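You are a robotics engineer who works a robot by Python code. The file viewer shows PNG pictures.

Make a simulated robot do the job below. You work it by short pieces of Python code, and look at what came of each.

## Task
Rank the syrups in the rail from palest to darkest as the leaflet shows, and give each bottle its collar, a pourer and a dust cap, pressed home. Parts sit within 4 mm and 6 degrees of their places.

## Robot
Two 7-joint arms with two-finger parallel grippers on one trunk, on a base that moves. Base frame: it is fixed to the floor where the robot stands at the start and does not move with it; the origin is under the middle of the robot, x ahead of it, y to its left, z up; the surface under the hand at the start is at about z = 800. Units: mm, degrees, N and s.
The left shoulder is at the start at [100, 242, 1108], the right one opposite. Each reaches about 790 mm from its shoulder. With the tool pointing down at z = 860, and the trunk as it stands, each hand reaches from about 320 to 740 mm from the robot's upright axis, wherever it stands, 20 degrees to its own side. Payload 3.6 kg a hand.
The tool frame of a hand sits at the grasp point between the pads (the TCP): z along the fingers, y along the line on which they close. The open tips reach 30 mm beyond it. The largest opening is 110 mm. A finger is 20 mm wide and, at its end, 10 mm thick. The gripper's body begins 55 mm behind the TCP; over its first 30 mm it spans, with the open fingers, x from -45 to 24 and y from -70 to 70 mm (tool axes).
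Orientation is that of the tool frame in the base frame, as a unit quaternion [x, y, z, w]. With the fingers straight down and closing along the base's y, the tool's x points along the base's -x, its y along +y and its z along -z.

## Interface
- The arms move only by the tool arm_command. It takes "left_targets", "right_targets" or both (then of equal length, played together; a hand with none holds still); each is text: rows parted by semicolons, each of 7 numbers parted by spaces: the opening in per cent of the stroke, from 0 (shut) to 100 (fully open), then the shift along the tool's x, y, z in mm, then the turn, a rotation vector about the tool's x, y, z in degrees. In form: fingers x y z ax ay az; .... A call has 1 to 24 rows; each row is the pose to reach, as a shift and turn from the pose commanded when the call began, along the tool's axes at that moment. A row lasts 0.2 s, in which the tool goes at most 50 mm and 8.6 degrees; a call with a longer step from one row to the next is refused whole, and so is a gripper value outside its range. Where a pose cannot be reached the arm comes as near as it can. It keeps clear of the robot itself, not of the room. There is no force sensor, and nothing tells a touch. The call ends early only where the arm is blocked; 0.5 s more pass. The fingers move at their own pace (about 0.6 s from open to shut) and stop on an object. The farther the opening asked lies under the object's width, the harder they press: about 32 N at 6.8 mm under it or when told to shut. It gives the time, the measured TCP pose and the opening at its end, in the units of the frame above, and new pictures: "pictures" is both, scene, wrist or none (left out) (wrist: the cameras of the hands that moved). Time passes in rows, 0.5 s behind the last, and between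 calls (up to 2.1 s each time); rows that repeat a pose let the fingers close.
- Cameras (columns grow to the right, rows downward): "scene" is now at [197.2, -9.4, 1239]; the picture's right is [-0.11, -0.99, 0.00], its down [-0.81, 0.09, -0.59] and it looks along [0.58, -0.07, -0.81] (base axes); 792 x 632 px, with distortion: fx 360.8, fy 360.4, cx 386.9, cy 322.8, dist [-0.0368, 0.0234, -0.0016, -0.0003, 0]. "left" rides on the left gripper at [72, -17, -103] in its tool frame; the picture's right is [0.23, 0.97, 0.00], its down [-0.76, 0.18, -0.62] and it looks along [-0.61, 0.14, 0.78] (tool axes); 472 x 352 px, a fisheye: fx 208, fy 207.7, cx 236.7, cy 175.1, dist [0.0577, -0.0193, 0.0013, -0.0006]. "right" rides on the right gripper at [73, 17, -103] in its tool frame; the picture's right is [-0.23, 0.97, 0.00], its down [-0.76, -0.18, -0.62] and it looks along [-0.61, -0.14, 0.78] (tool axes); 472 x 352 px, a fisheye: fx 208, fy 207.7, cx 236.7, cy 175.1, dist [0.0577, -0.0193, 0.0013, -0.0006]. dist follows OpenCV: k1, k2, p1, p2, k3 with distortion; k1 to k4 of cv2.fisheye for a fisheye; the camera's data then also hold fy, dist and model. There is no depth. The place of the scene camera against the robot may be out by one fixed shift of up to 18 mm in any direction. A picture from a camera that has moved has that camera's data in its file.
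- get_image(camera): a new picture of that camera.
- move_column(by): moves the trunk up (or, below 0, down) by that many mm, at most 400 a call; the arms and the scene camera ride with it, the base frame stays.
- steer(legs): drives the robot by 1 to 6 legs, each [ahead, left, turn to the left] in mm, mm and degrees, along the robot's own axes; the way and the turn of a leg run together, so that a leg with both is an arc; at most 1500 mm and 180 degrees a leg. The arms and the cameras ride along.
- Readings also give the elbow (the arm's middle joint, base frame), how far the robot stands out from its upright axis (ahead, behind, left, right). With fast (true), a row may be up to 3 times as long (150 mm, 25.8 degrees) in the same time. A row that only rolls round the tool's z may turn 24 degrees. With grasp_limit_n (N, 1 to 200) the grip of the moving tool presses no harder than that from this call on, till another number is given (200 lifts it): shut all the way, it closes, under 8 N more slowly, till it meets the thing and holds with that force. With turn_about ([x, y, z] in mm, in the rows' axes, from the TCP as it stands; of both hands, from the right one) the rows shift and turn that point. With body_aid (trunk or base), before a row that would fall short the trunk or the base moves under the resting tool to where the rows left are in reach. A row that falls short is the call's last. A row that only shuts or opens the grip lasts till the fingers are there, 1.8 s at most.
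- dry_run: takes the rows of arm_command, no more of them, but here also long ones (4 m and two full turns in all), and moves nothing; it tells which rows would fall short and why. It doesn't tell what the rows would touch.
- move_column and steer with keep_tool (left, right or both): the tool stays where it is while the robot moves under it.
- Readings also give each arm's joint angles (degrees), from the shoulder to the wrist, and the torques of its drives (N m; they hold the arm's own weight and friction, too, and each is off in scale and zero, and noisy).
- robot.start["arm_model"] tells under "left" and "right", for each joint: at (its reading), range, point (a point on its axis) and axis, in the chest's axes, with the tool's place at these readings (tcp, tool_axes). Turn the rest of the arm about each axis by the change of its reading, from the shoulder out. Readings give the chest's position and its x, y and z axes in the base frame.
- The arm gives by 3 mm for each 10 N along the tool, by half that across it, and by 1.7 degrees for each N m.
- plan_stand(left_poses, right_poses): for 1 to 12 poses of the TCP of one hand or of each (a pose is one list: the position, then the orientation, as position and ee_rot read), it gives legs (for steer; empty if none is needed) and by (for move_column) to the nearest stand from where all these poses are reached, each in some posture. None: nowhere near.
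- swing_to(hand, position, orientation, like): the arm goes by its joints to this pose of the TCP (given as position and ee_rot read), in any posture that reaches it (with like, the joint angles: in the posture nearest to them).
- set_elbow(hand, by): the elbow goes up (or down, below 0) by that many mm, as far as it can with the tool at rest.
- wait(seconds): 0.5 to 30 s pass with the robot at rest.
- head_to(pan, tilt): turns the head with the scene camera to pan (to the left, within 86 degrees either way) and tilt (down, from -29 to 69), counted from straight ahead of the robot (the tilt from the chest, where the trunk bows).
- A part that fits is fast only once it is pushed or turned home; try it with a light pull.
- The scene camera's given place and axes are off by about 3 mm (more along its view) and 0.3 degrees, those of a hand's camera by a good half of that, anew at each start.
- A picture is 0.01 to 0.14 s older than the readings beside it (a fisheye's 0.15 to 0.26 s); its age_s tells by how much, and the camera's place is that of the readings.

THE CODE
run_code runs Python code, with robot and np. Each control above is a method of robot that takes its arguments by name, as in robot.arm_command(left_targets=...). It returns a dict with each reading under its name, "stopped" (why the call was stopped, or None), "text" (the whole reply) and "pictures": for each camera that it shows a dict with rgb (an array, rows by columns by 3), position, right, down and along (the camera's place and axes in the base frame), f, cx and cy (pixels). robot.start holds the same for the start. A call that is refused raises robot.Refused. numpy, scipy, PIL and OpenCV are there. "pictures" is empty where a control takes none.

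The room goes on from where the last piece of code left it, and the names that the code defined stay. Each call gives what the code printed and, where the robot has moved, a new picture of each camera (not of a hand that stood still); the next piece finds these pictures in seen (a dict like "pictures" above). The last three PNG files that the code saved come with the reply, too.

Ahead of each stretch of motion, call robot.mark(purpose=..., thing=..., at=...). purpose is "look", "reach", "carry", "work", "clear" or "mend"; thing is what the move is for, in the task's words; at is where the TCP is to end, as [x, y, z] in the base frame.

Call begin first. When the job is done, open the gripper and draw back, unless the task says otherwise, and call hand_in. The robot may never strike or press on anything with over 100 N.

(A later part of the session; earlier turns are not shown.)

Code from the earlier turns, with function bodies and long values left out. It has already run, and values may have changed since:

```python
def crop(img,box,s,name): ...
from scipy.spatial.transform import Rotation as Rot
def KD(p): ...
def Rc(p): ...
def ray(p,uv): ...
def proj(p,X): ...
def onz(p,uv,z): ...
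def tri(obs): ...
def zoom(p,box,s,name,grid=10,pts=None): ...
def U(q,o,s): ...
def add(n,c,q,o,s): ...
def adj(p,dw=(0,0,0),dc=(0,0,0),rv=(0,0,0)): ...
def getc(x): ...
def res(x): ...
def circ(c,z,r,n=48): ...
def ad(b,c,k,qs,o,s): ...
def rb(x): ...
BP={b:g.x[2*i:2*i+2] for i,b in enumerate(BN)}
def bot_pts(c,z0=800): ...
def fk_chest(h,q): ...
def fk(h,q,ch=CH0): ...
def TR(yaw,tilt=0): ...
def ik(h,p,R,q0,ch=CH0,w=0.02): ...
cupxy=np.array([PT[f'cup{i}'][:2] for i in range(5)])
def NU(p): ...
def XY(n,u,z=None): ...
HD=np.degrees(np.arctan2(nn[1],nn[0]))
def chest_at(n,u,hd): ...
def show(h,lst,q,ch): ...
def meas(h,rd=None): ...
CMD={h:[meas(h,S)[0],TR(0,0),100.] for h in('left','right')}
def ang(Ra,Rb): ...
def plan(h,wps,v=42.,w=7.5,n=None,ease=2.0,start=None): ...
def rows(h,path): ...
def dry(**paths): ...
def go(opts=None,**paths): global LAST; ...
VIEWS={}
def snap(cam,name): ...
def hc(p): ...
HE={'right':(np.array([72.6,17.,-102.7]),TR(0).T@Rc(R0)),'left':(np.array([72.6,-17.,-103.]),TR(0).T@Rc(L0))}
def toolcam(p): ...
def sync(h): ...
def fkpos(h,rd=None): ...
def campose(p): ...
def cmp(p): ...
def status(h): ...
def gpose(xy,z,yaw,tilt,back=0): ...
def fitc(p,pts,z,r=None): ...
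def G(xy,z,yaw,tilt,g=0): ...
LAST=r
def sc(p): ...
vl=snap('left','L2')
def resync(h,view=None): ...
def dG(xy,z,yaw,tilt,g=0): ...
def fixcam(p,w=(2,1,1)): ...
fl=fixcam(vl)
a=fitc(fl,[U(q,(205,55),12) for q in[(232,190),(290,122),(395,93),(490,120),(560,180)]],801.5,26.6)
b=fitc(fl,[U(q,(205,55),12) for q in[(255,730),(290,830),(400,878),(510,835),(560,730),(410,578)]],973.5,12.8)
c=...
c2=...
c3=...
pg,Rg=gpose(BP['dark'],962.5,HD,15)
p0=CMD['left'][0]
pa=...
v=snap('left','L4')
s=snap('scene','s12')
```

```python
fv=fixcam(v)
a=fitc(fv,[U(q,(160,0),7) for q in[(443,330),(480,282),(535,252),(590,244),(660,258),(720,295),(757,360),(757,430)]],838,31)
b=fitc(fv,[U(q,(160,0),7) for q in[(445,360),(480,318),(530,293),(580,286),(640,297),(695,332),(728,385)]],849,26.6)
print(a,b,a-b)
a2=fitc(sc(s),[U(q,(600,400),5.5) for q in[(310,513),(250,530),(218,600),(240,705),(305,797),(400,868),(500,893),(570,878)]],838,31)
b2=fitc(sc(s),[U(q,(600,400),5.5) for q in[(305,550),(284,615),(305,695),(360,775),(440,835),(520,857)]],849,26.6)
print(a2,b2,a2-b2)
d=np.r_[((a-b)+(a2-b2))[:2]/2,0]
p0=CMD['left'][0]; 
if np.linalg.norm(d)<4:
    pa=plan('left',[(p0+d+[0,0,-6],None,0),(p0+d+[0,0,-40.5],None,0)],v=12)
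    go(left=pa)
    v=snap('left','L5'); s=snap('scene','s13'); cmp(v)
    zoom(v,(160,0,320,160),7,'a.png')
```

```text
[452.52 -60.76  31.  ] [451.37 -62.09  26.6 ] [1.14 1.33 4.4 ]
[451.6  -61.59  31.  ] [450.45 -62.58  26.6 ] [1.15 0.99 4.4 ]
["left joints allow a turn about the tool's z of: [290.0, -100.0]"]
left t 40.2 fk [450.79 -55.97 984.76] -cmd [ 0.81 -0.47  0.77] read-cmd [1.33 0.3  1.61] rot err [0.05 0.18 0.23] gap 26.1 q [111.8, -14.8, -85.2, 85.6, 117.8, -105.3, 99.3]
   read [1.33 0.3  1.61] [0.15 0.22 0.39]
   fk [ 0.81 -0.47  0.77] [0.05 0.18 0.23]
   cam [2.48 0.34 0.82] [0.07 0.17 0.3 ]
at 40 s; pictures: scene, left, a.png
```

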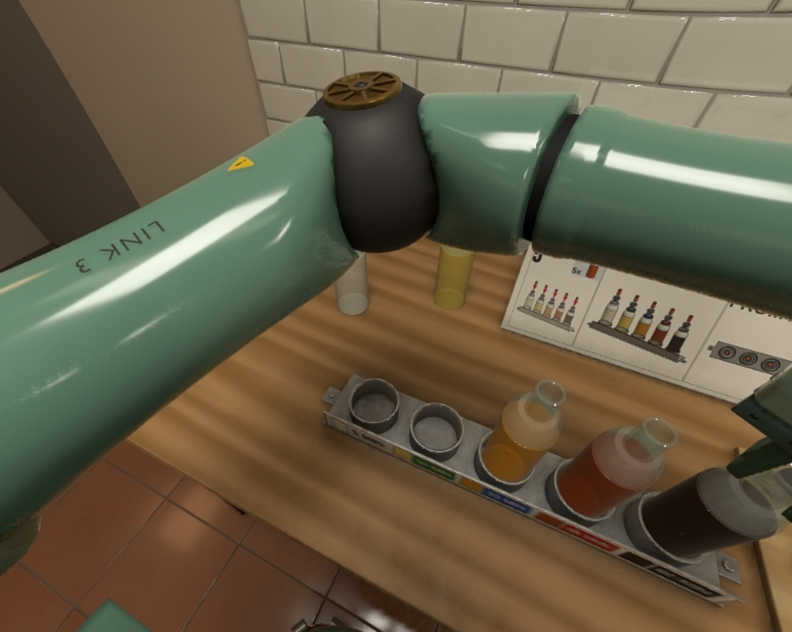

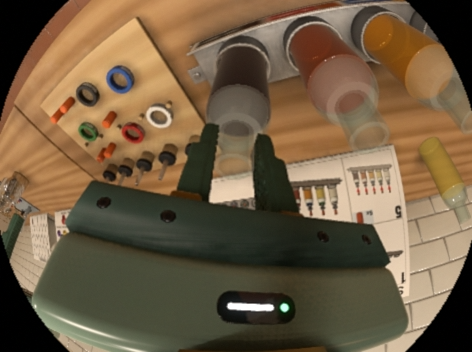

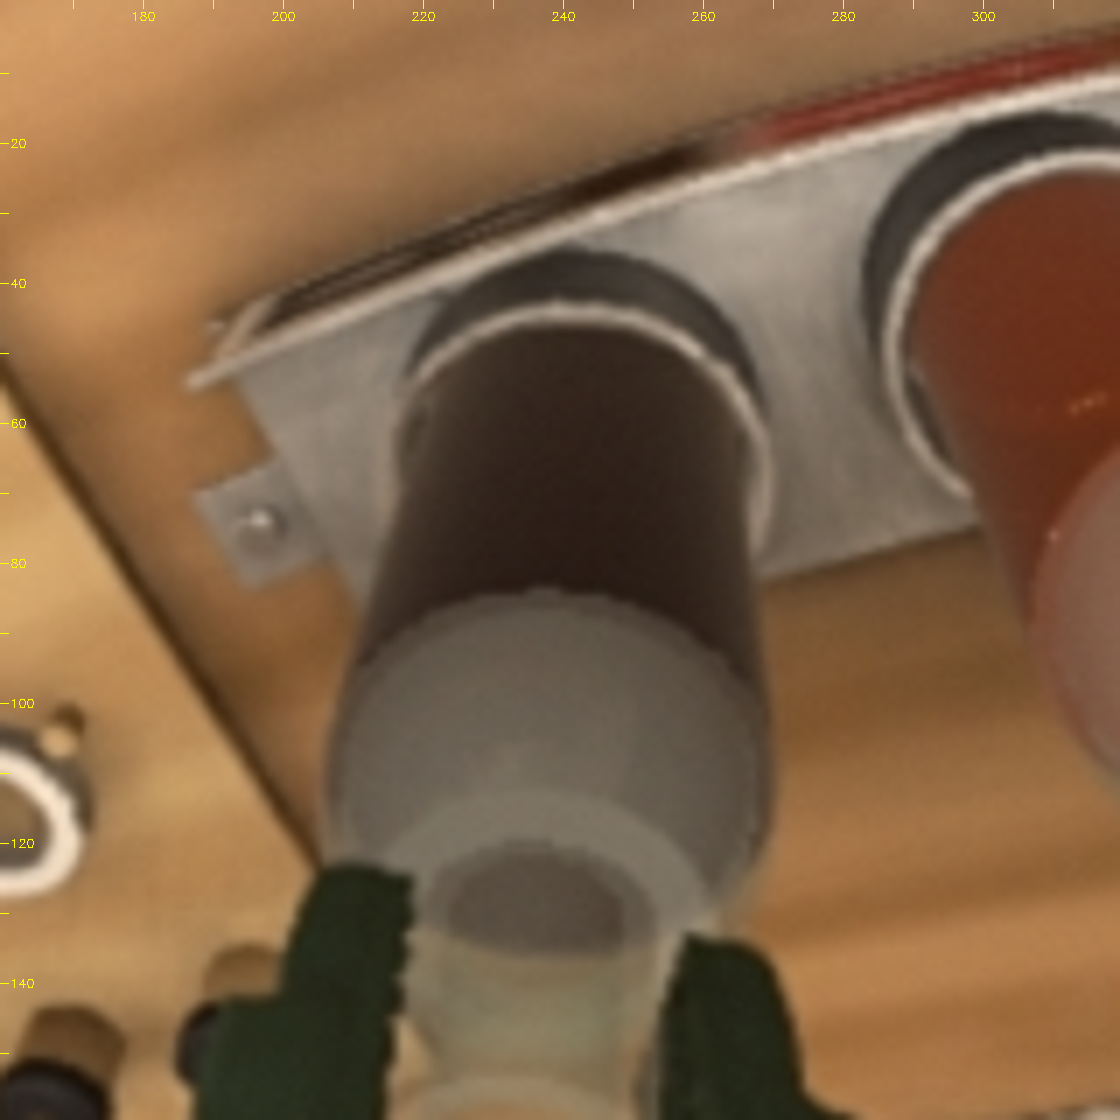

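```python
p0,Rr,_=CMD['left']
robot.mark(purpose="clear",thing="dark syrup bottle",at=(p0+[0,0,45]).round(1).tolist())
go(left=[(p0+[0,0,.5],Rr,48)])
pp,Rp=gpose(BP['yel'],962.5,HD-5,15,48)
pa=plan('left',[(p0+[0,0,32],None,48),(XY(470,135,1045),TR(HD-32,15),48),(XY(610,340,1042),TR(HD-13,15),48),(pp,Rp,48)],v=46)
print(len(pa),dry(left=pa))
robot.mark(purpose="reach",thing="yellow syrup bottle",at=gpose(BP['yel'],962.5,HD-5,15)[0].round(1).tolist())
go(left=pa)
v=snap('left','L6'); cmp(v)
zoom(v,(190,30,290,160),8,'a.png',pts=proj(fixcam(v),bot_pts(BP['yel'])))
```

```text
["left joints allow a turn about the tool's z of: [290.0, -100.0]"]
left t 40.9 fk [450.61 -56.16 984.92] -cmd [ 0.64 -0.66  0.43] read-cmd [0.83 0.3  1.11] rot err [-0.02  0.13  0.07] gap 53.1 q [111.8, -14.8, -85.2, 85.6, 117.7, -105.2, 99.1]
12 every row is in reach
["left joints allow a turn about the tool's z of: [270.0, -120.0]"]
left t 44.4 fk [ 790.79  151.06 1023.64] -cmd [ 1.82 -0.54  0.28] read-cmd [ 2.23 -0.29  0.45] rot err [-0.08 -0.11  0.13] gap 53.1 q [110.6, 22.9, -82.3, 72.6, 119.0, -111.4, 80.5]
   read [ 2.23 -0.29  0.45] [-0.03  0.01 -0.05]
   fk [ 1.82 -0.54  0.28] [-0.08 -0.11  0.13]
   cam [1.52 0.27 0.32] [-0.05 -0.09 -0.05]
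at 44 s; pictures: scene, left, a.png
```

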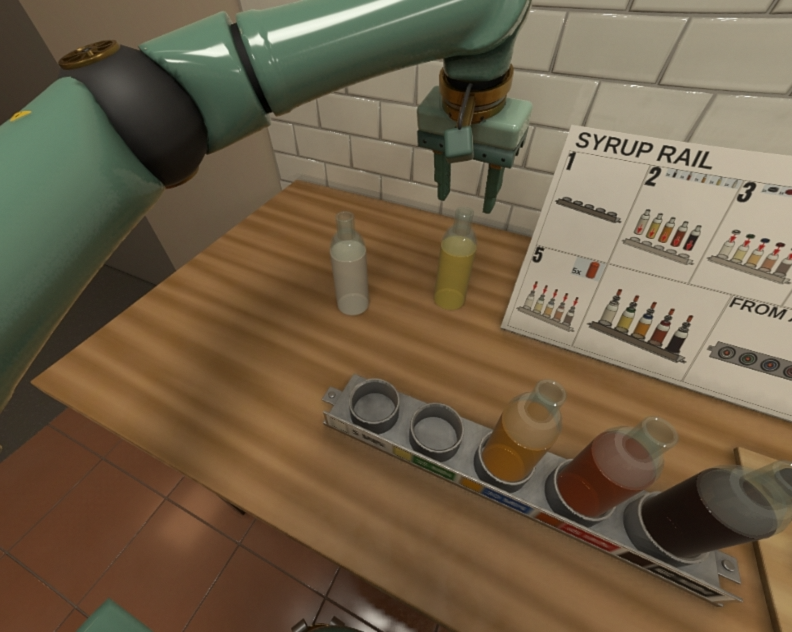

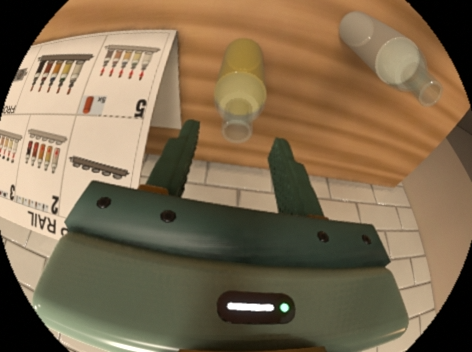

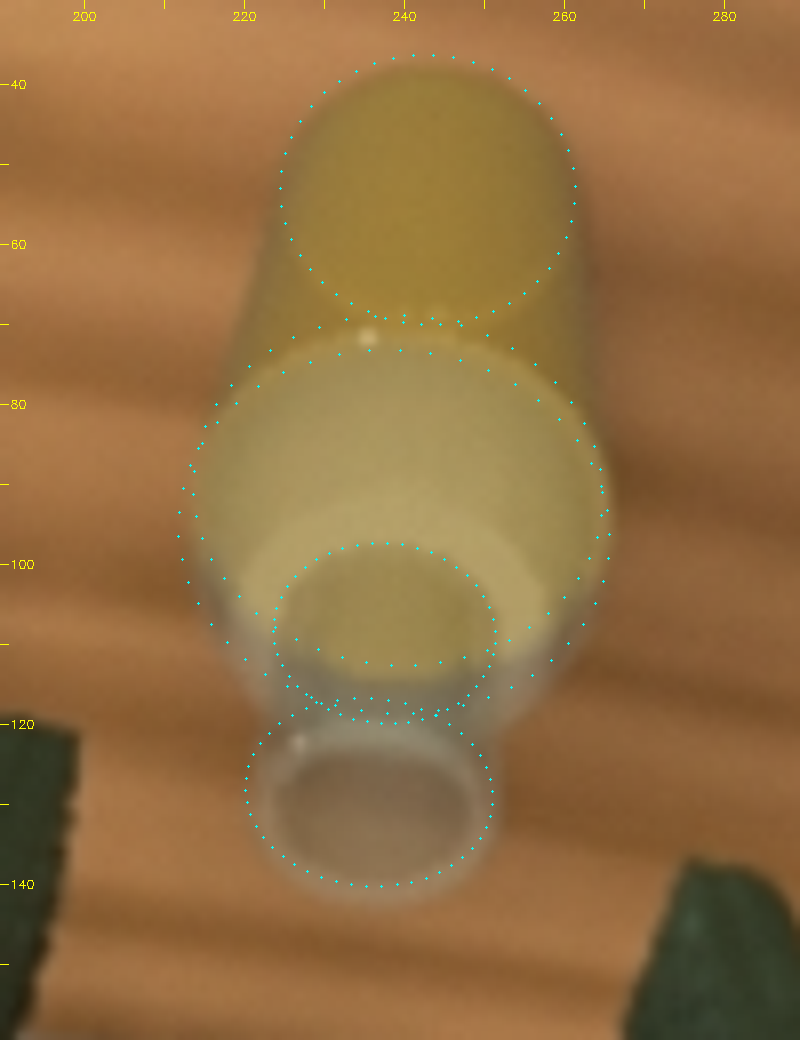

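```python
fv=fixcam(v)
a=fitc(fv,[U(q,(190,30),8) for q in[(248,812),(280,750),(375,718),(460,745),(505,815),(465,885),(375,910),(285,880)]],973.5)
b=fitc(fv,[U(q,(190,30),8) for q in[(197,520),(240,400),(320,345),(400,332),(500,352),(580,420),(610,520),(400,682)]],914.5)
print(a,b,BP['yel']); BP['yel']=(a[:2]+b[:2])/2
off=fv['tool'][0]-CMD['left'][0]
pg,Rg=gpose(BP['yel'],962.5,HD-5,15)
pa=plan('left',[(pg-off,Rg,46)],v=25); pa+=[(pg-off,Rg,0)]
go(left=pa)
assert 24.5<LAST['left_finger_gap']<27.5
p0=CMD['left'][0]
pa=plan('left',[(p0+[0,0,28],None,0),dG(XY(660,420),1020,-7,15),dG(XY(480,372),1022,-14,15),dG(cupxy[1],1010,-15,15)],v=38)
print(len(pa),dry(left=pa))
robot.mark(purpose="carry",thing="yellow syrup bottle",at=gpose(cupxy[1],970,HD-15,15)[0].round(1).tolist())
go(left=pa)
v=snap('left','L7'); s=snap('scene','s14'); cmp(v)
zoom(v,(190,10,300,110),9,'a.png',pts=proj(fixcam(v),np.vstack([circ(c,838,31) for c in cupxy]))); zoom(s,(390,370,490,470),9,'b.png',pts=proj(sc(s),np.vstack([circ(cupxy[1],838,31),bot_pts(cupxy[1],847.5)])))
```

```text
[806.74 144.36  13.27] [806.34 144.58  26.65] [803.58 144.36]
["left joints allow a turn about the tool's z of: [250.0, -100.0]"]
left t 46.1 fk [802.13 146.3  976.07] -cmd [ 0.92 -0.16 -0.58] read-cmd [ 1.89 -0.87 -0.26] rot err [0.03 0.11 0.12] gap 26.1 q [103.4, 21.5, -80.2, 69.8, 111.1, -107.4, 76.6]
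11 every row is in reach
["left joints allow a turn about the tool's z of: [320.0, -90.0]"]
left t 49.4 fk [ 541.87  180.25 1025.39] -cmd [0.86 0.31 0.9 ] read-cmd [2.79 0.96 1.91] rot err [-0.19 -0.15  0.16] gap 26.1 q [120.2, 30.0, -85.6, 127.4, 129.4, -108.4, 117.9]
   read [2.79 0.96 1.91] [-0.17  0.07  0.23]
   fk [0.86 0.31 0.9 ] [-0.19 -0.15  0.16]
   cam [1.54 0.47 1.13] [-0.24 -0.15  0.11]
at 49 s; pictures: scene, left, a.png, b.png
```

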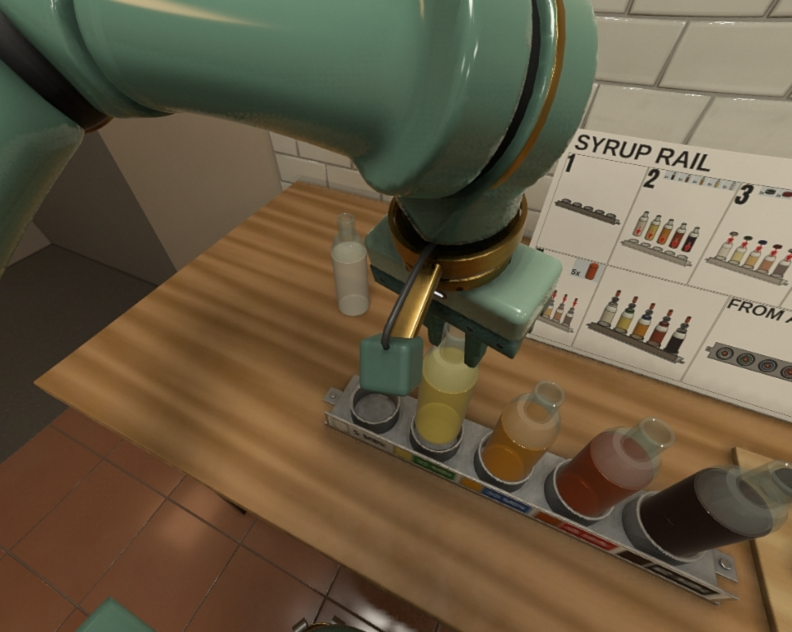

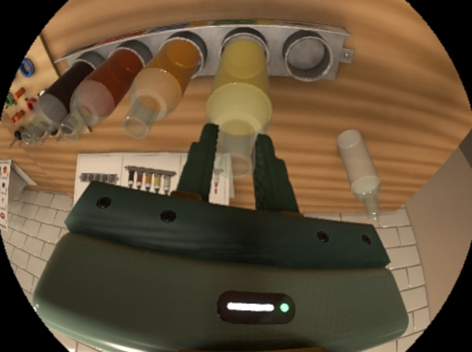

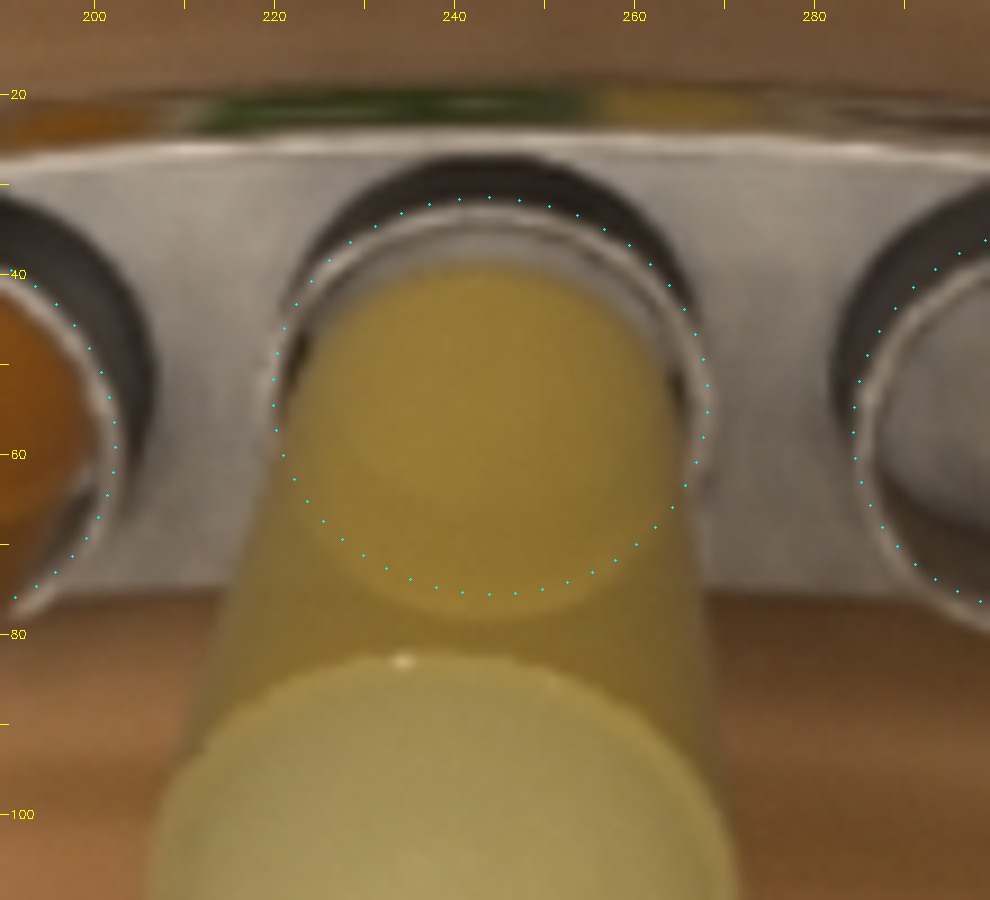

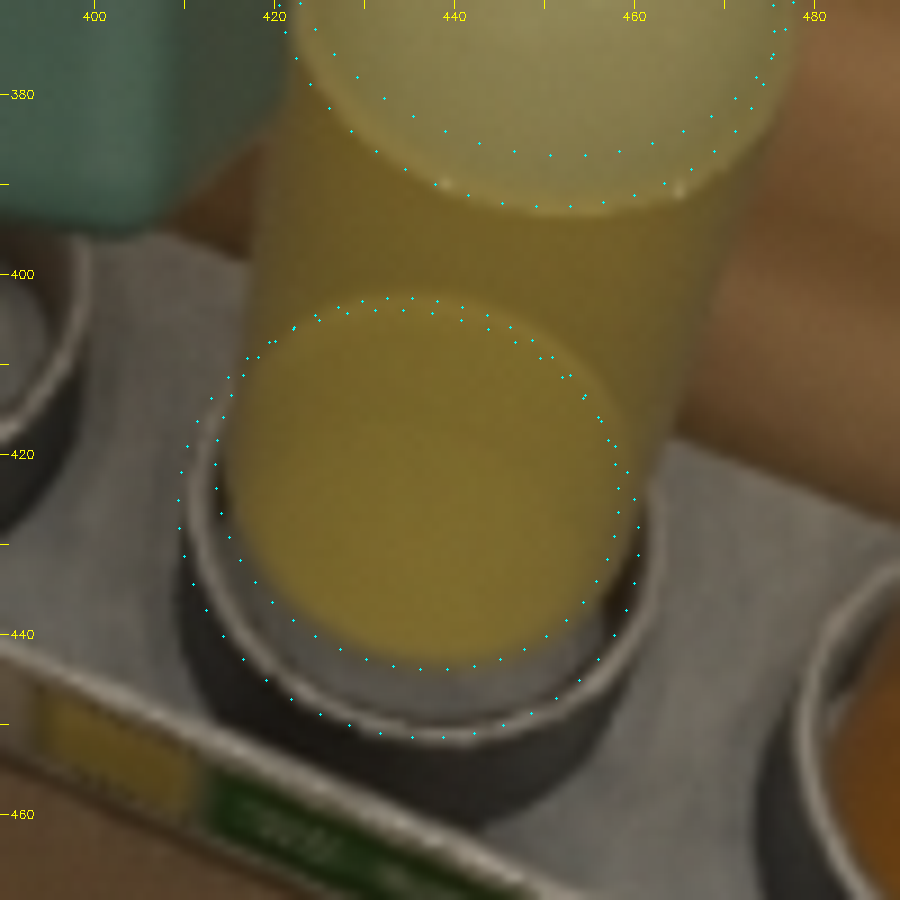

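```python
fv=fixcam(v)
a=fitc(fv,[U(q,(190,10),9) for q in[(270,400),(290,320),(330,272),(400,228),(485,211),(570,227),(650,278),(695,350),(708,420)]],838,31)
b=fitc(fv,[U(q,(190,10),9) for q in[(300,390),(335,325),(400,276),(480,258),(560,273),(630,320),(672,390)]],851,26.6)
print(a,b,a-b)
a2=fitc(sc(s),[U(q,(390,370),9) for q in[(212,420),(198,500),(222,600),(290,685),(370,728),(445,737),(530,718),(610,655),(655,560)]],838,31)
b2=fitc(sc(s),[U(q,(390,370),9) for q in[(226,480),(245,555),(300,615),(370,650),(445,660),(530,643),(595,595),(420,290),(320,315),(540,330)]],851,26.6)
print(a2,b2,a2-b2)
d=np.r_[((a-b)+(a2-b2))[:2]/2,0]
p0=CMD['left'][0]; 
assert np.linalg.norm(d)<3
pa=plan('left',[(p0+d+[0,0,-6],None,0),(p0+d+[0,0,-42],None,0)],v=12)
go(left=pa)
v=snap('left','L8'); s=snap('scene','s15')
zoom(v,(160,0,320,160),6,'b.png')
dz=fkpos('left')[0][2]-CMD['left'][0][2]
assert dz<3.5
p0,Rr,_=CMD['left']
robot.mark(purpose="clear",thing="yellow syrup bottle",at=(p0+[0,0,45]).round(1).tolist())
go(left=[(p0+[0,0,.7],Rr,48)])
pp,Rp=gpose(BP['clear'],962.5,HD,15,48)
pa=plan('left',[(p0+[0,0,32],None,48),(XY(470,398,1040),TR(HD-12,15),48),(pp,Rp,48)],v=44)
print(len(pa),dry(left=pa))
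robot.mark(purpose="reach",thing="clear syrup bottle",at=gpose(BP['clear'],962.5,HD,15)[0].round(1).tolist())
go(left=pa)
v=snap('left','L9'); cmp(v)
zoom(v,(190,30,290,160),8,'a.png',pts=proj(fixcam(v),bot_pts(BP['clear'])))
```

```text
[545.86 176.73  31.  ] [544.89 177.36  26.6 ] [ 0.97 -0.62  4.4 ]
[544.56 175.38  31.  ] [544.22 176.56  26.6 ] [ 0.34 -1.18  4.4 ]
["left joints allow a turn about the tool's z of: [320.0, -100.0]"]
left t 51.1 fk [542.68 178.79 985.27] -cmd [ 1.02 -0.25  2.78] read-cmd [ 1.54 -0.64  0.51] rot err [-0.16 -0.12  0.23] gap 26.1 q [114.7, 29.7, -87.5, 129.5, 122.1, -107.5, 119.6]
["left joints allow a turn about the tool's z of: [320.0, -100.0]"]
left t 51.8 fk [542.56 178.75 984.16] -cmd [ 0.9  -0.29  0.97] read-cmd [ 0.44 -0.04 -0.09] rot err [-0.18 -0.13  0.18] gap 53.4 q [114.5, 29.7, -87.6, 129.5, 121.8, -107.4, 119.5]
9 every row is in reach
["left joints allow a turn about the tool's z of: [280.0, -90.0]"]
left t 54.2 fk [ 766.68  315.52 1022.77] -cmd [ 1.18  0.26 -0.59] read-cmd [ 2.2   0.74 -1.35] rot err [-0.28  0.14 -0.16] gap 53.4 q [111.3, 52.3, -81.8, 100.2, 124.2, -114.0, 84.9]
   read [ 2.2   0.74 -1.35] [-0.31  0.08 -0.12]
   fk [ 1.18  0.26 -0.59] [-0.28  0.14 -0.16]
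   cam [ 1.73  1.03 -1.15] [-0.3   0.06 -0.08]
at 54 s; pictures: scene, left, b.png, a.png
```

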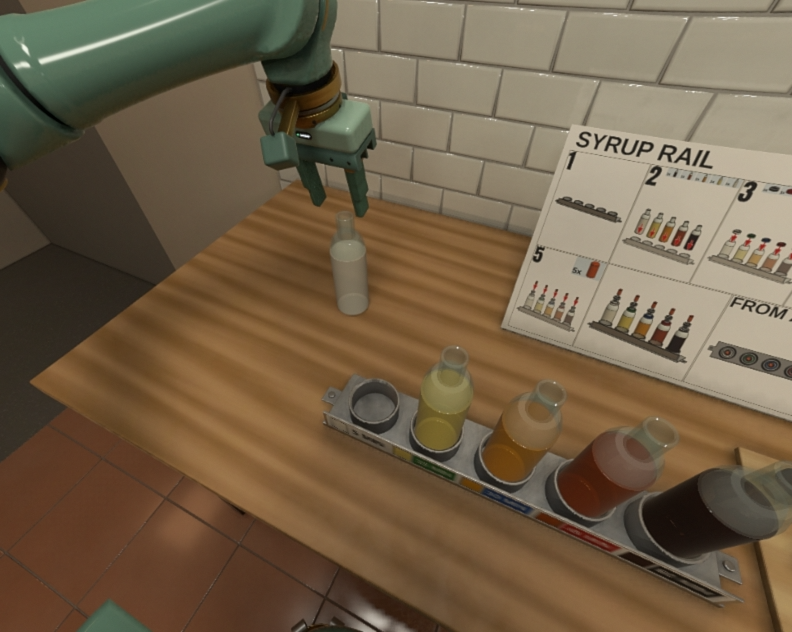

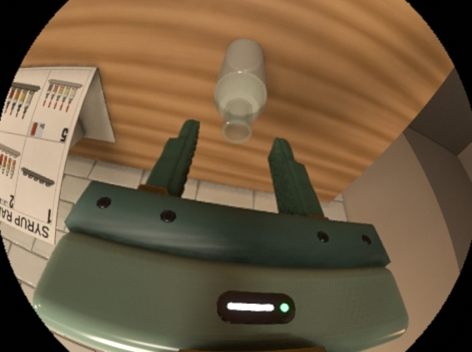

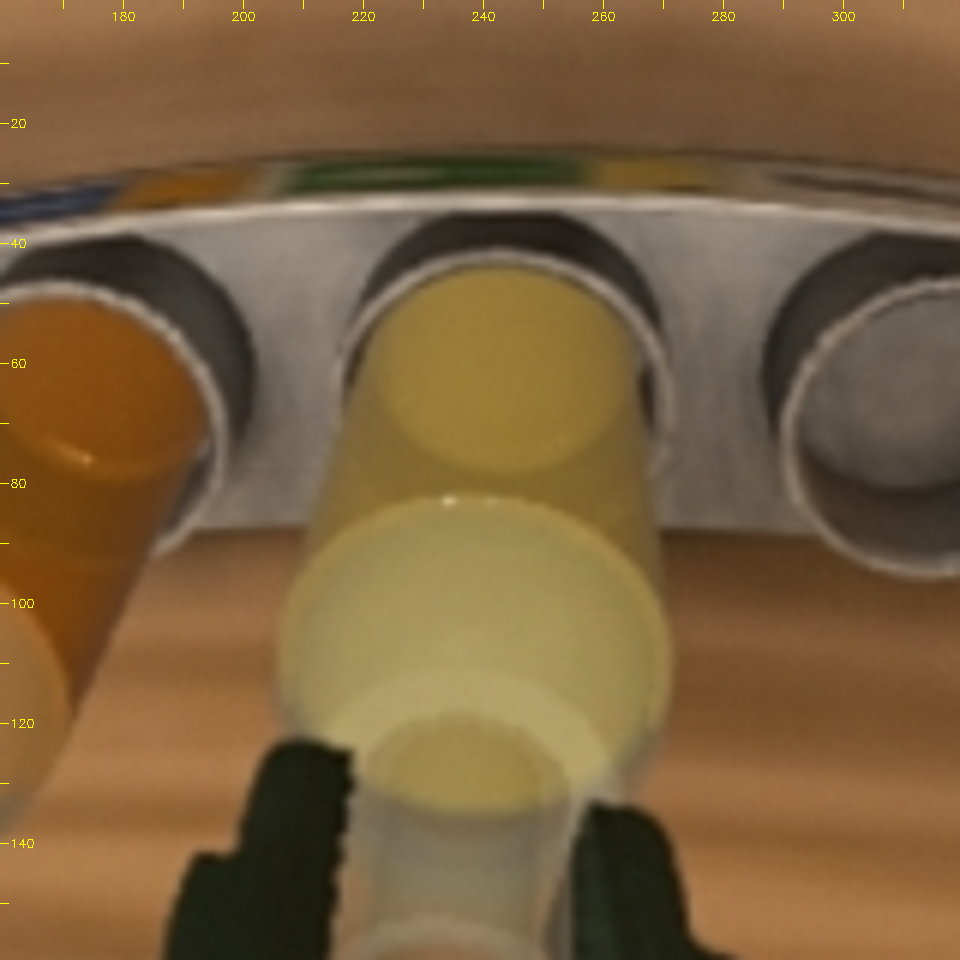

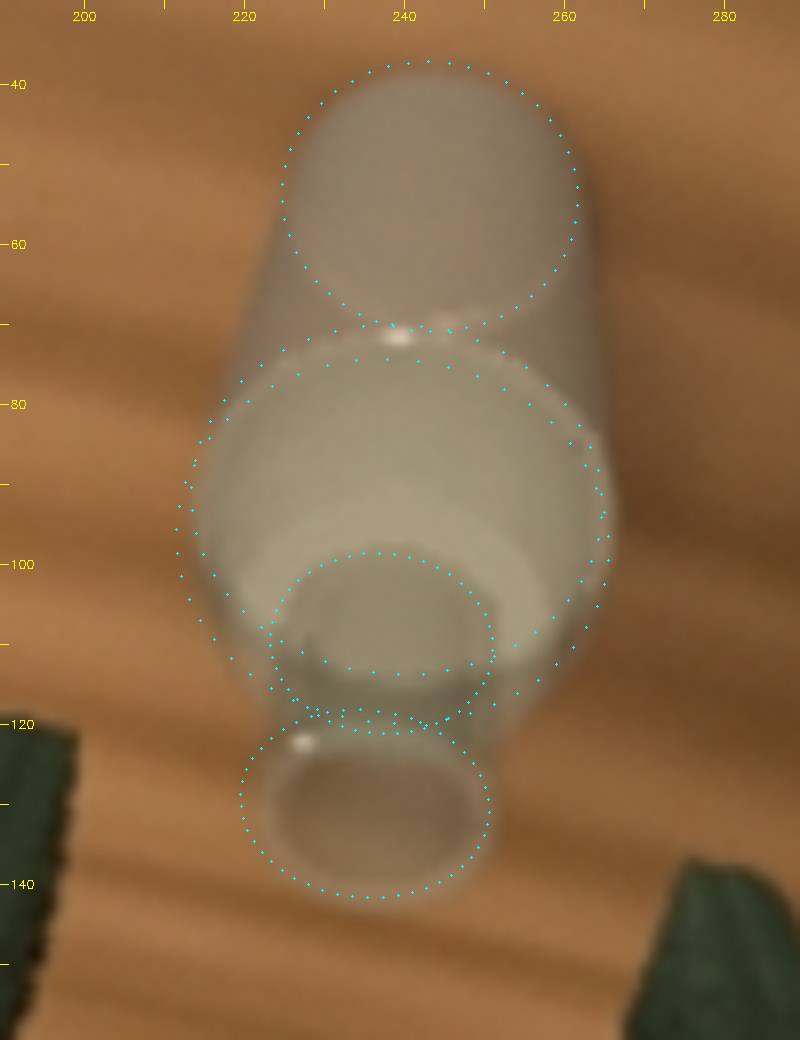

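```python
fv=fixcam(v)
a=fitc(fv,[U(q,(190,30),8) for q in[(248,812),(280,750),(375,718),(460,745),(503,815),(465,885),(375,911),(285,880)]],973.5)
b=fitc(fv,[U(q,(190,30),8) for q in[(197,520),(240,400),(320,345),(400,332),(500,354),(583,420),(614,520),(400,688)]],914.5)
print(a,b,BP['clear']); BP['clear']=(a[:2]+b[:2])/2
off=fv['tool'][0]-CMD['left'][0]
pg,Rg=gpose(BP['clear'],962.5,HD,15)
pa=plan('left',[(pg-off,Rg,46)],v=25); pa+=[(pg-off,Rg,0)]
go(left=pa)
assert 24.5<LAST['left_finger_gap']<27.5
p0=CMD['left'][0]
pa=plan('left',[(p0+[0,0,28],None,0),dG(XY(585,557),1019,-2,15),dG(XY(468,468),1021,-9,15),dG(cupxy[0]+[.5,-.8],1009,-10,15)],v=38)
print(len(pa),dry(left=pa))
robot.mark(purpose="carry",thing="clear syrup bottle",at=gpose(cupxy[0],970,HD-10,15)[0].round(1).tolist())
go(left=pa)
v=snap('left','L10'); s=snap('scene','s16'); cmp(v)
zoom(v,(190,10,300,110),9,'a.png',pts=proj(fixcam(v),np.vstack([circ(c,838,31) for c in cupxy]))); zoom(s,(325,345,425,445),9,'b.png',pts=proj(sc(s),np.vstack([circ(cupxy[0],838,31),bot_pts(cupxy[0],847.5)])))
```

```text
[782.31 310.23  13.12] [782.57 310.26  26.86] [780.69 309.33]
["left joints allow a turn about the tool's z of: [280.0, -90.0]"]
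left t 55.8 fk [778.85 312.24 977.89] -cmd [ 1.6   1.16 -0.02] read-cmd [ 1.95  0.62 -0.01] rot err [-0.12  0.09 -0.04] gap 26.1 q [105.0, 51.8, -81.6, 99.1, 116.5, -108.3, 81.3]
9 every row is in reach
["left joints allow a turn about the tool's z of: [320.0, -90.0]"]
left t 58.1 fk [ 572.85  256.19 1024.37] -cmd [ 1.88 -0.11  0.88] read-cmd [ 1.83 -0.1  -0.69] rot err [-0.05 -0.21  0.06] gap 26.0 q [119.9, 46.3, -84.5, 134.3, 132.0, -111.5, 114.8]
   read [ 1.83 -0.1  -0.69] [-0.04 -0.14  0.2 ]
   fk [ 1.88 -0.11  0.88] [-0.05 -0.21  0.06]
   cam [ 1.41  1.28 -0.3 ] [-0.14 -0.13 -0.02]
at 58 s; pictures: scene, left, a.png, b.png
```

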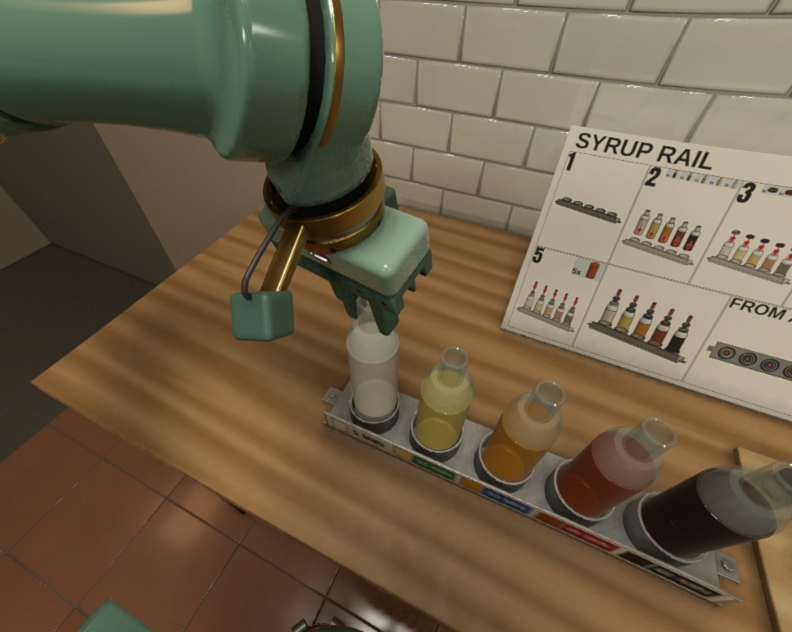

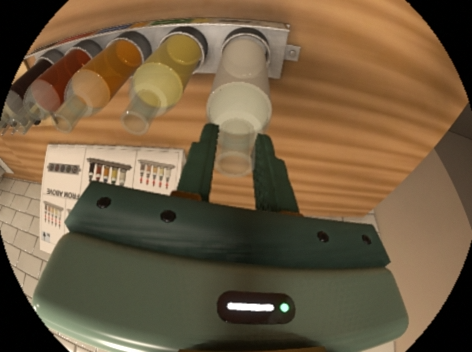

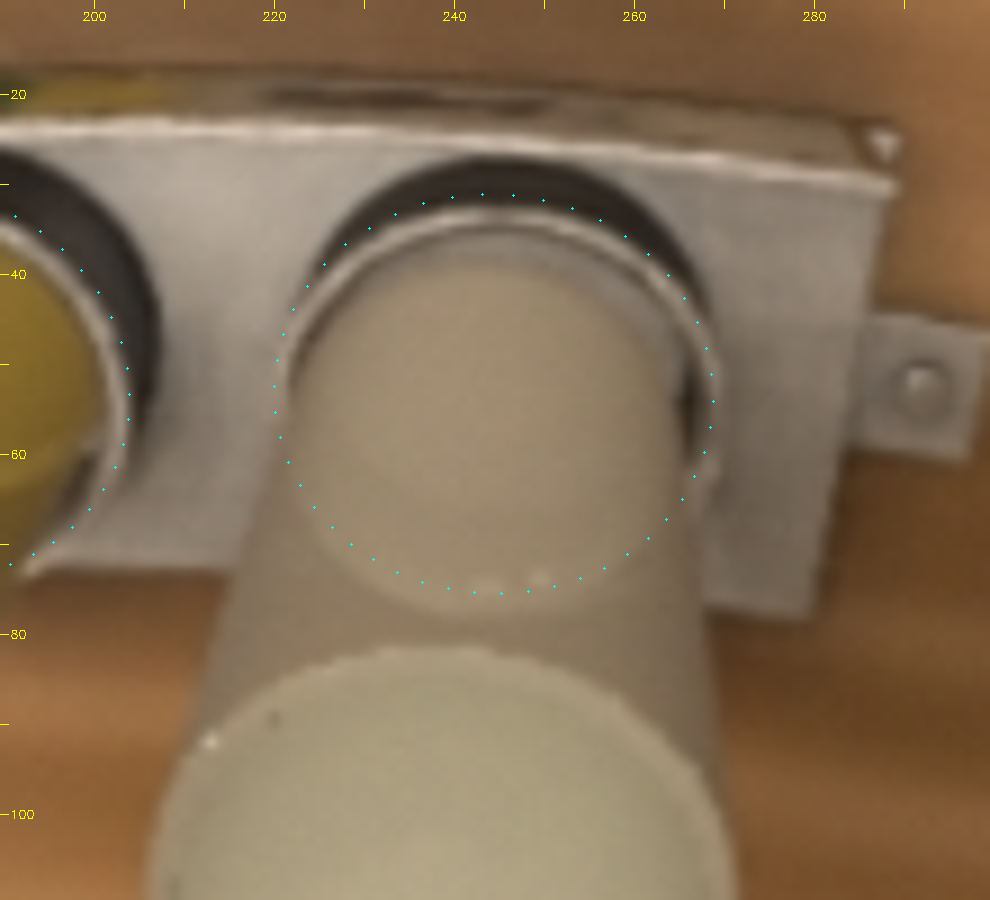

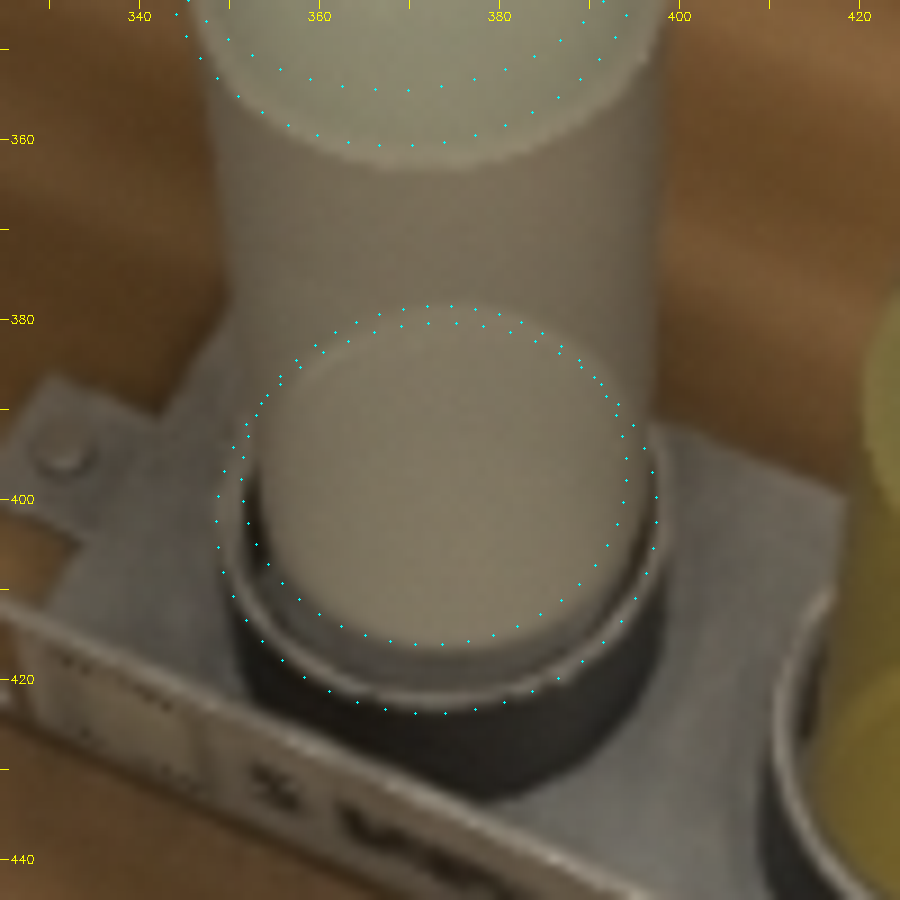

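```python
fv=fixcam(v)
a=fitc(fv,[U(q,(190,10),9) for q in[(282,380),(300,315),(345,266),(410,229),(500,214),(590,233),(660,282),(703,350),(713,420)]],838,31)
b=fitc(fv,[U(q,(190,10),9) for q in[(297,390),(335,320),(400,272),(480,255),(560,272),(630,320),(672,390)]],849,26.6)
print(a,b,a-b)
a2=fitc(sc(s),[U(q,(325,345),9) for q in[(230,500),(238,575),(285,645),(360,690),(435,702),(520,688),(600,645),(650,575),(664,490)]],838,31)
b2=fitc(sc(s),[U(q,(325,345),9) for q in[(259,480),(278,560),(330,615),(390,643),(450,650),(530,635),(600,590),(640,520)]],849,26.6)
print(a2,b2,a2-b2)
d=np.r_[((a-b)+(a2-b2))[:2]/2,0]
p0=CMD['left'][0]; 
assert np.linalg.norm(d)<3.5
pa=plan('left',[(p0+d+[0,0,-6],None,0),(p0+d+[0,0,-38.5],None,0)],v=12)
go(left=pa)
v=snap('left','L11'); s=snap('scene','s17')
zoom(v,(160,0,320,160),6,'b.png')
```

```text
[576.51 254.6   31.  ] [574.95 253.83  26.6 ] [1.56 0.77 4.4 ]
[575.4  253.83  31.  ] [573.06 252.46  26.6 ] [2.33 1.37 4.4 ]
["left joints allow a turn about the tool's z of: [320.0, -90.0]"]
left t 59.5 fk [574.02 256.75 987.33] -cmd [ 1.1  -0.62  2.34] read-cmd [0.98 0.63 0.91] rot err [-0.2  -0.15  0.1 ] gap 26.0 q [114.1, 47.0, -86.4, 136.6, 123.7, -109.1, 114.9]
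at 60 s; pictures: scene, left, b.png
```

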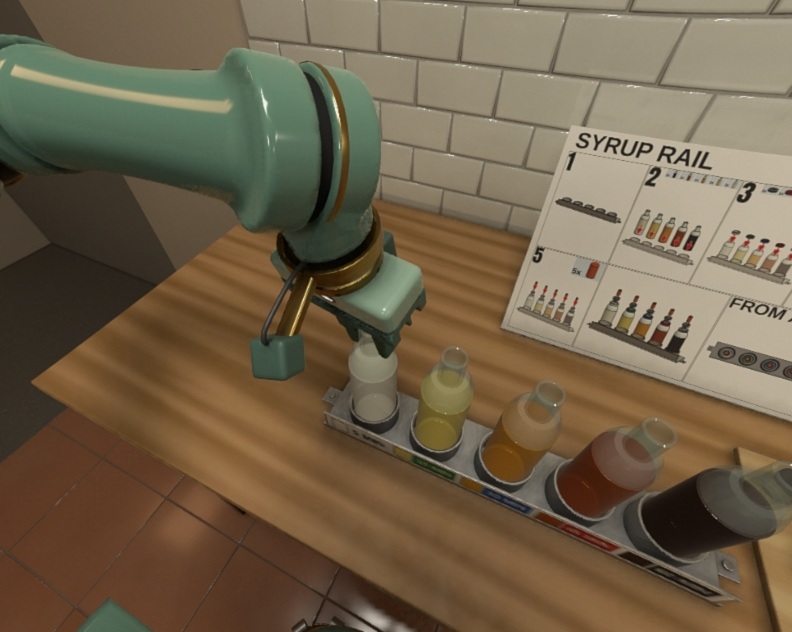

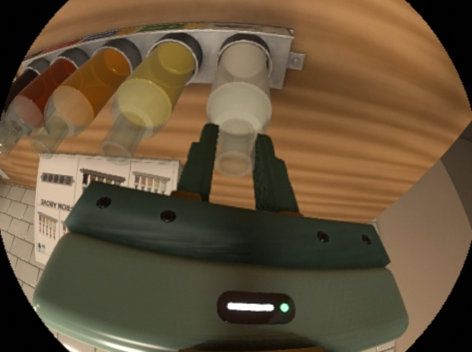

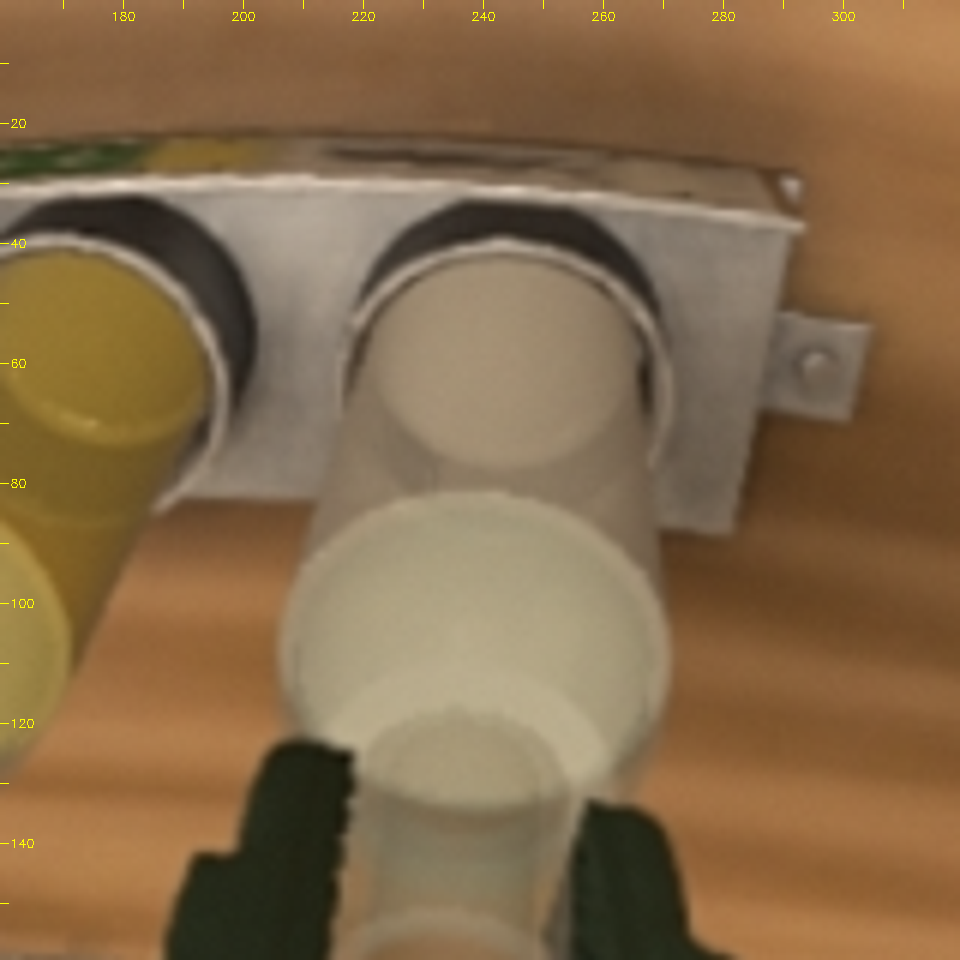

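```python
p0,Rr,_=CMD['left']
park=XY(450,690,1060)
robot.mark(purpose="clear",thing="clear syrup bottle",at=park.round(1).tolist())
go(left=[(p0+[0,0,1],Rr,48)])
pa=plan('left',[(p0+[0,0,33],None,48),(XY(436,480,1048),TR(HD-8,13),52),(park,TR(HD,5),60)],v=44)
print(len(pa),dry(left=pa))
go(left=pa)
robot.mark(purpose="look",thing="bottle necks and parts board",at=CMD['right'][0].round(1).tolist())
LAST=robot.head_to(pan=-14,tilt=50)
s=snap('scene','s18'); v=snap('right','R11'); snap('left','L12'); status('right'); cmp(v)
zoom(s,(130,230,620,480),3.1,'a.png')
```

```text
["left joints allow a turn about the tool's z of: [320.0, -90.0]"]
left t 60.3 fk [574.59 256.61 987.78] -cmd [ 1.68 -0.76  1.79] read-cmd [ 1.78 -0.07  0.31] rot err [-0.19 -0.17  0.1 ] gap 53.0 q [114.1, 47.0, -86.4, 136.4, 123.7, -109.1, 114.7]
9 every row is in reach
["left joints allow a turn about the tool's z of: [270.0, -90.0]"]
left t 62.5 fk [ 670.95  478.63 1060.99] -cmd [ 0.88 -0.54  0.99] read-cmd [ 2.13 -1.37 -1.3 ] rot err [-0.2   0.03 -0.04] gap 64.8 q [127.3, 79.7, -88.2, 116.1, 153.7, -135.9, 89.2]
right t 64.0 fk [ 351.45 -294.97 1051.49] -cmd [ 0.85 -0.59  1.02] read-cmd [ 0.8  -1.02  0.33] rot err [-0.03  0.01 -0.  ] gap 65.8 q [134.2, 84.3, -97.0, 112.1, -135.0, 144.4, -157.7]
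   read [ 0.8  -1.02  0.33] [0.04 0.01 0.01]
   fk [ 0.85 -0.59  1.02] [-0.03  0.01 -0.  ]
   cam [-0.2  -0.38 -0.61] [ 0.   -0.    0.12]
at 64 s; pictures: scene, left, a.png
```

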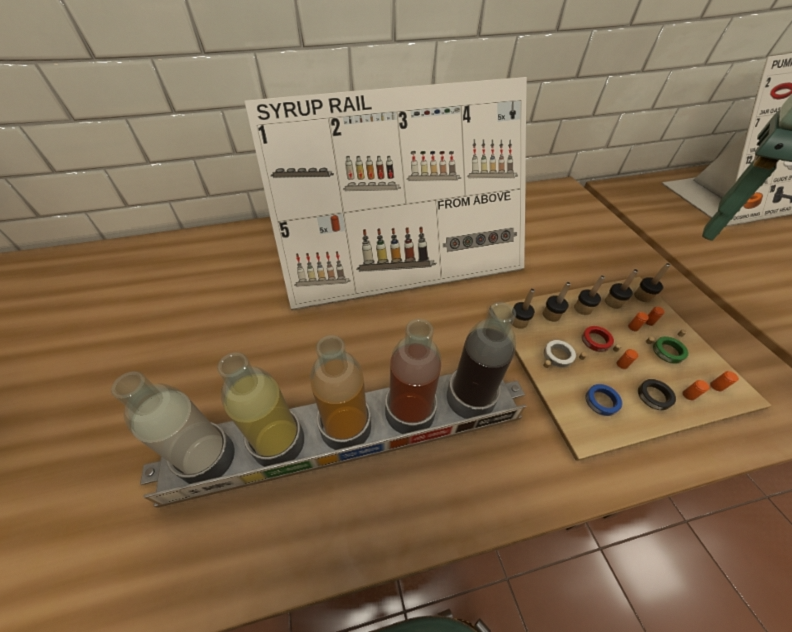

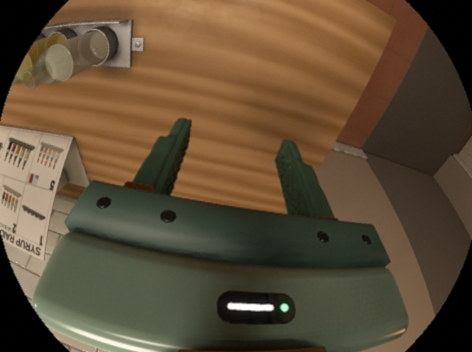

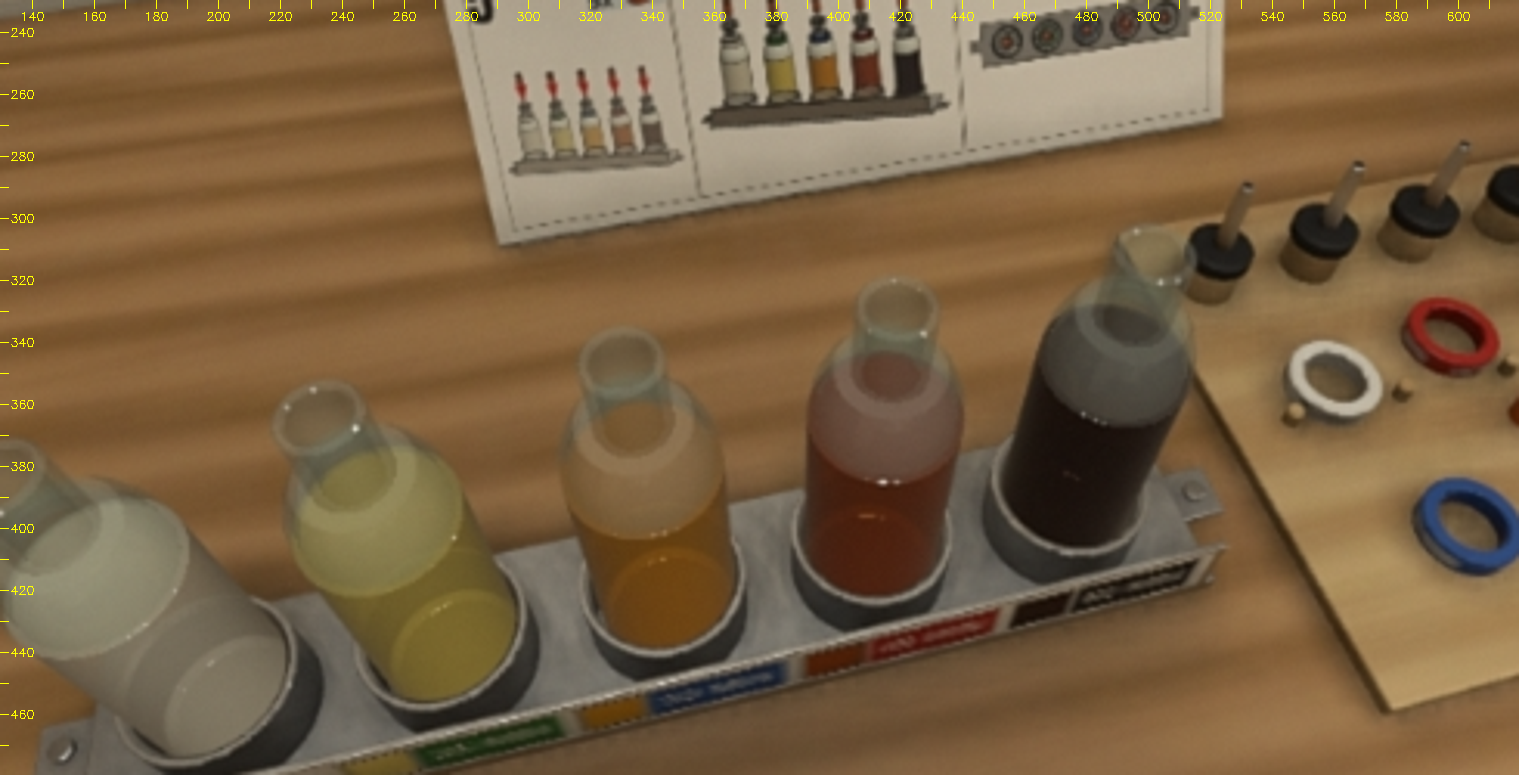

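```python
def snapn(cam,name,n=4):
    p=snap(cam,name); a=[p['rgb'].astype(float)]+[robot.get_image(camera=cam)['pictures'][cam]['rgb'].astype(float) for _ in range(n-1)]
    p['f32']=np.mean(a,0).astype(np.float32); p['rgb']=np.round(p['f32']).astype(np.uint8); p['noise']=np.std(a[0]-a[-1]); return p
s=snapn('scene','s18',6); v=snapn('right','R11',6); print(s['noise'],v['noise'])
zoom(s,(390,90,530,200),10,'a.png',grid=0)
zoom(s,(500,255,780,430),5.5,'b.png')
zoom(VIEWS['s4'],(570,255,690,350),10,'c.png',grid=0)
```

```text
1.099774777333686 2.866315675225679
at 64 s; pictures: a.png, b.png, c.png
```

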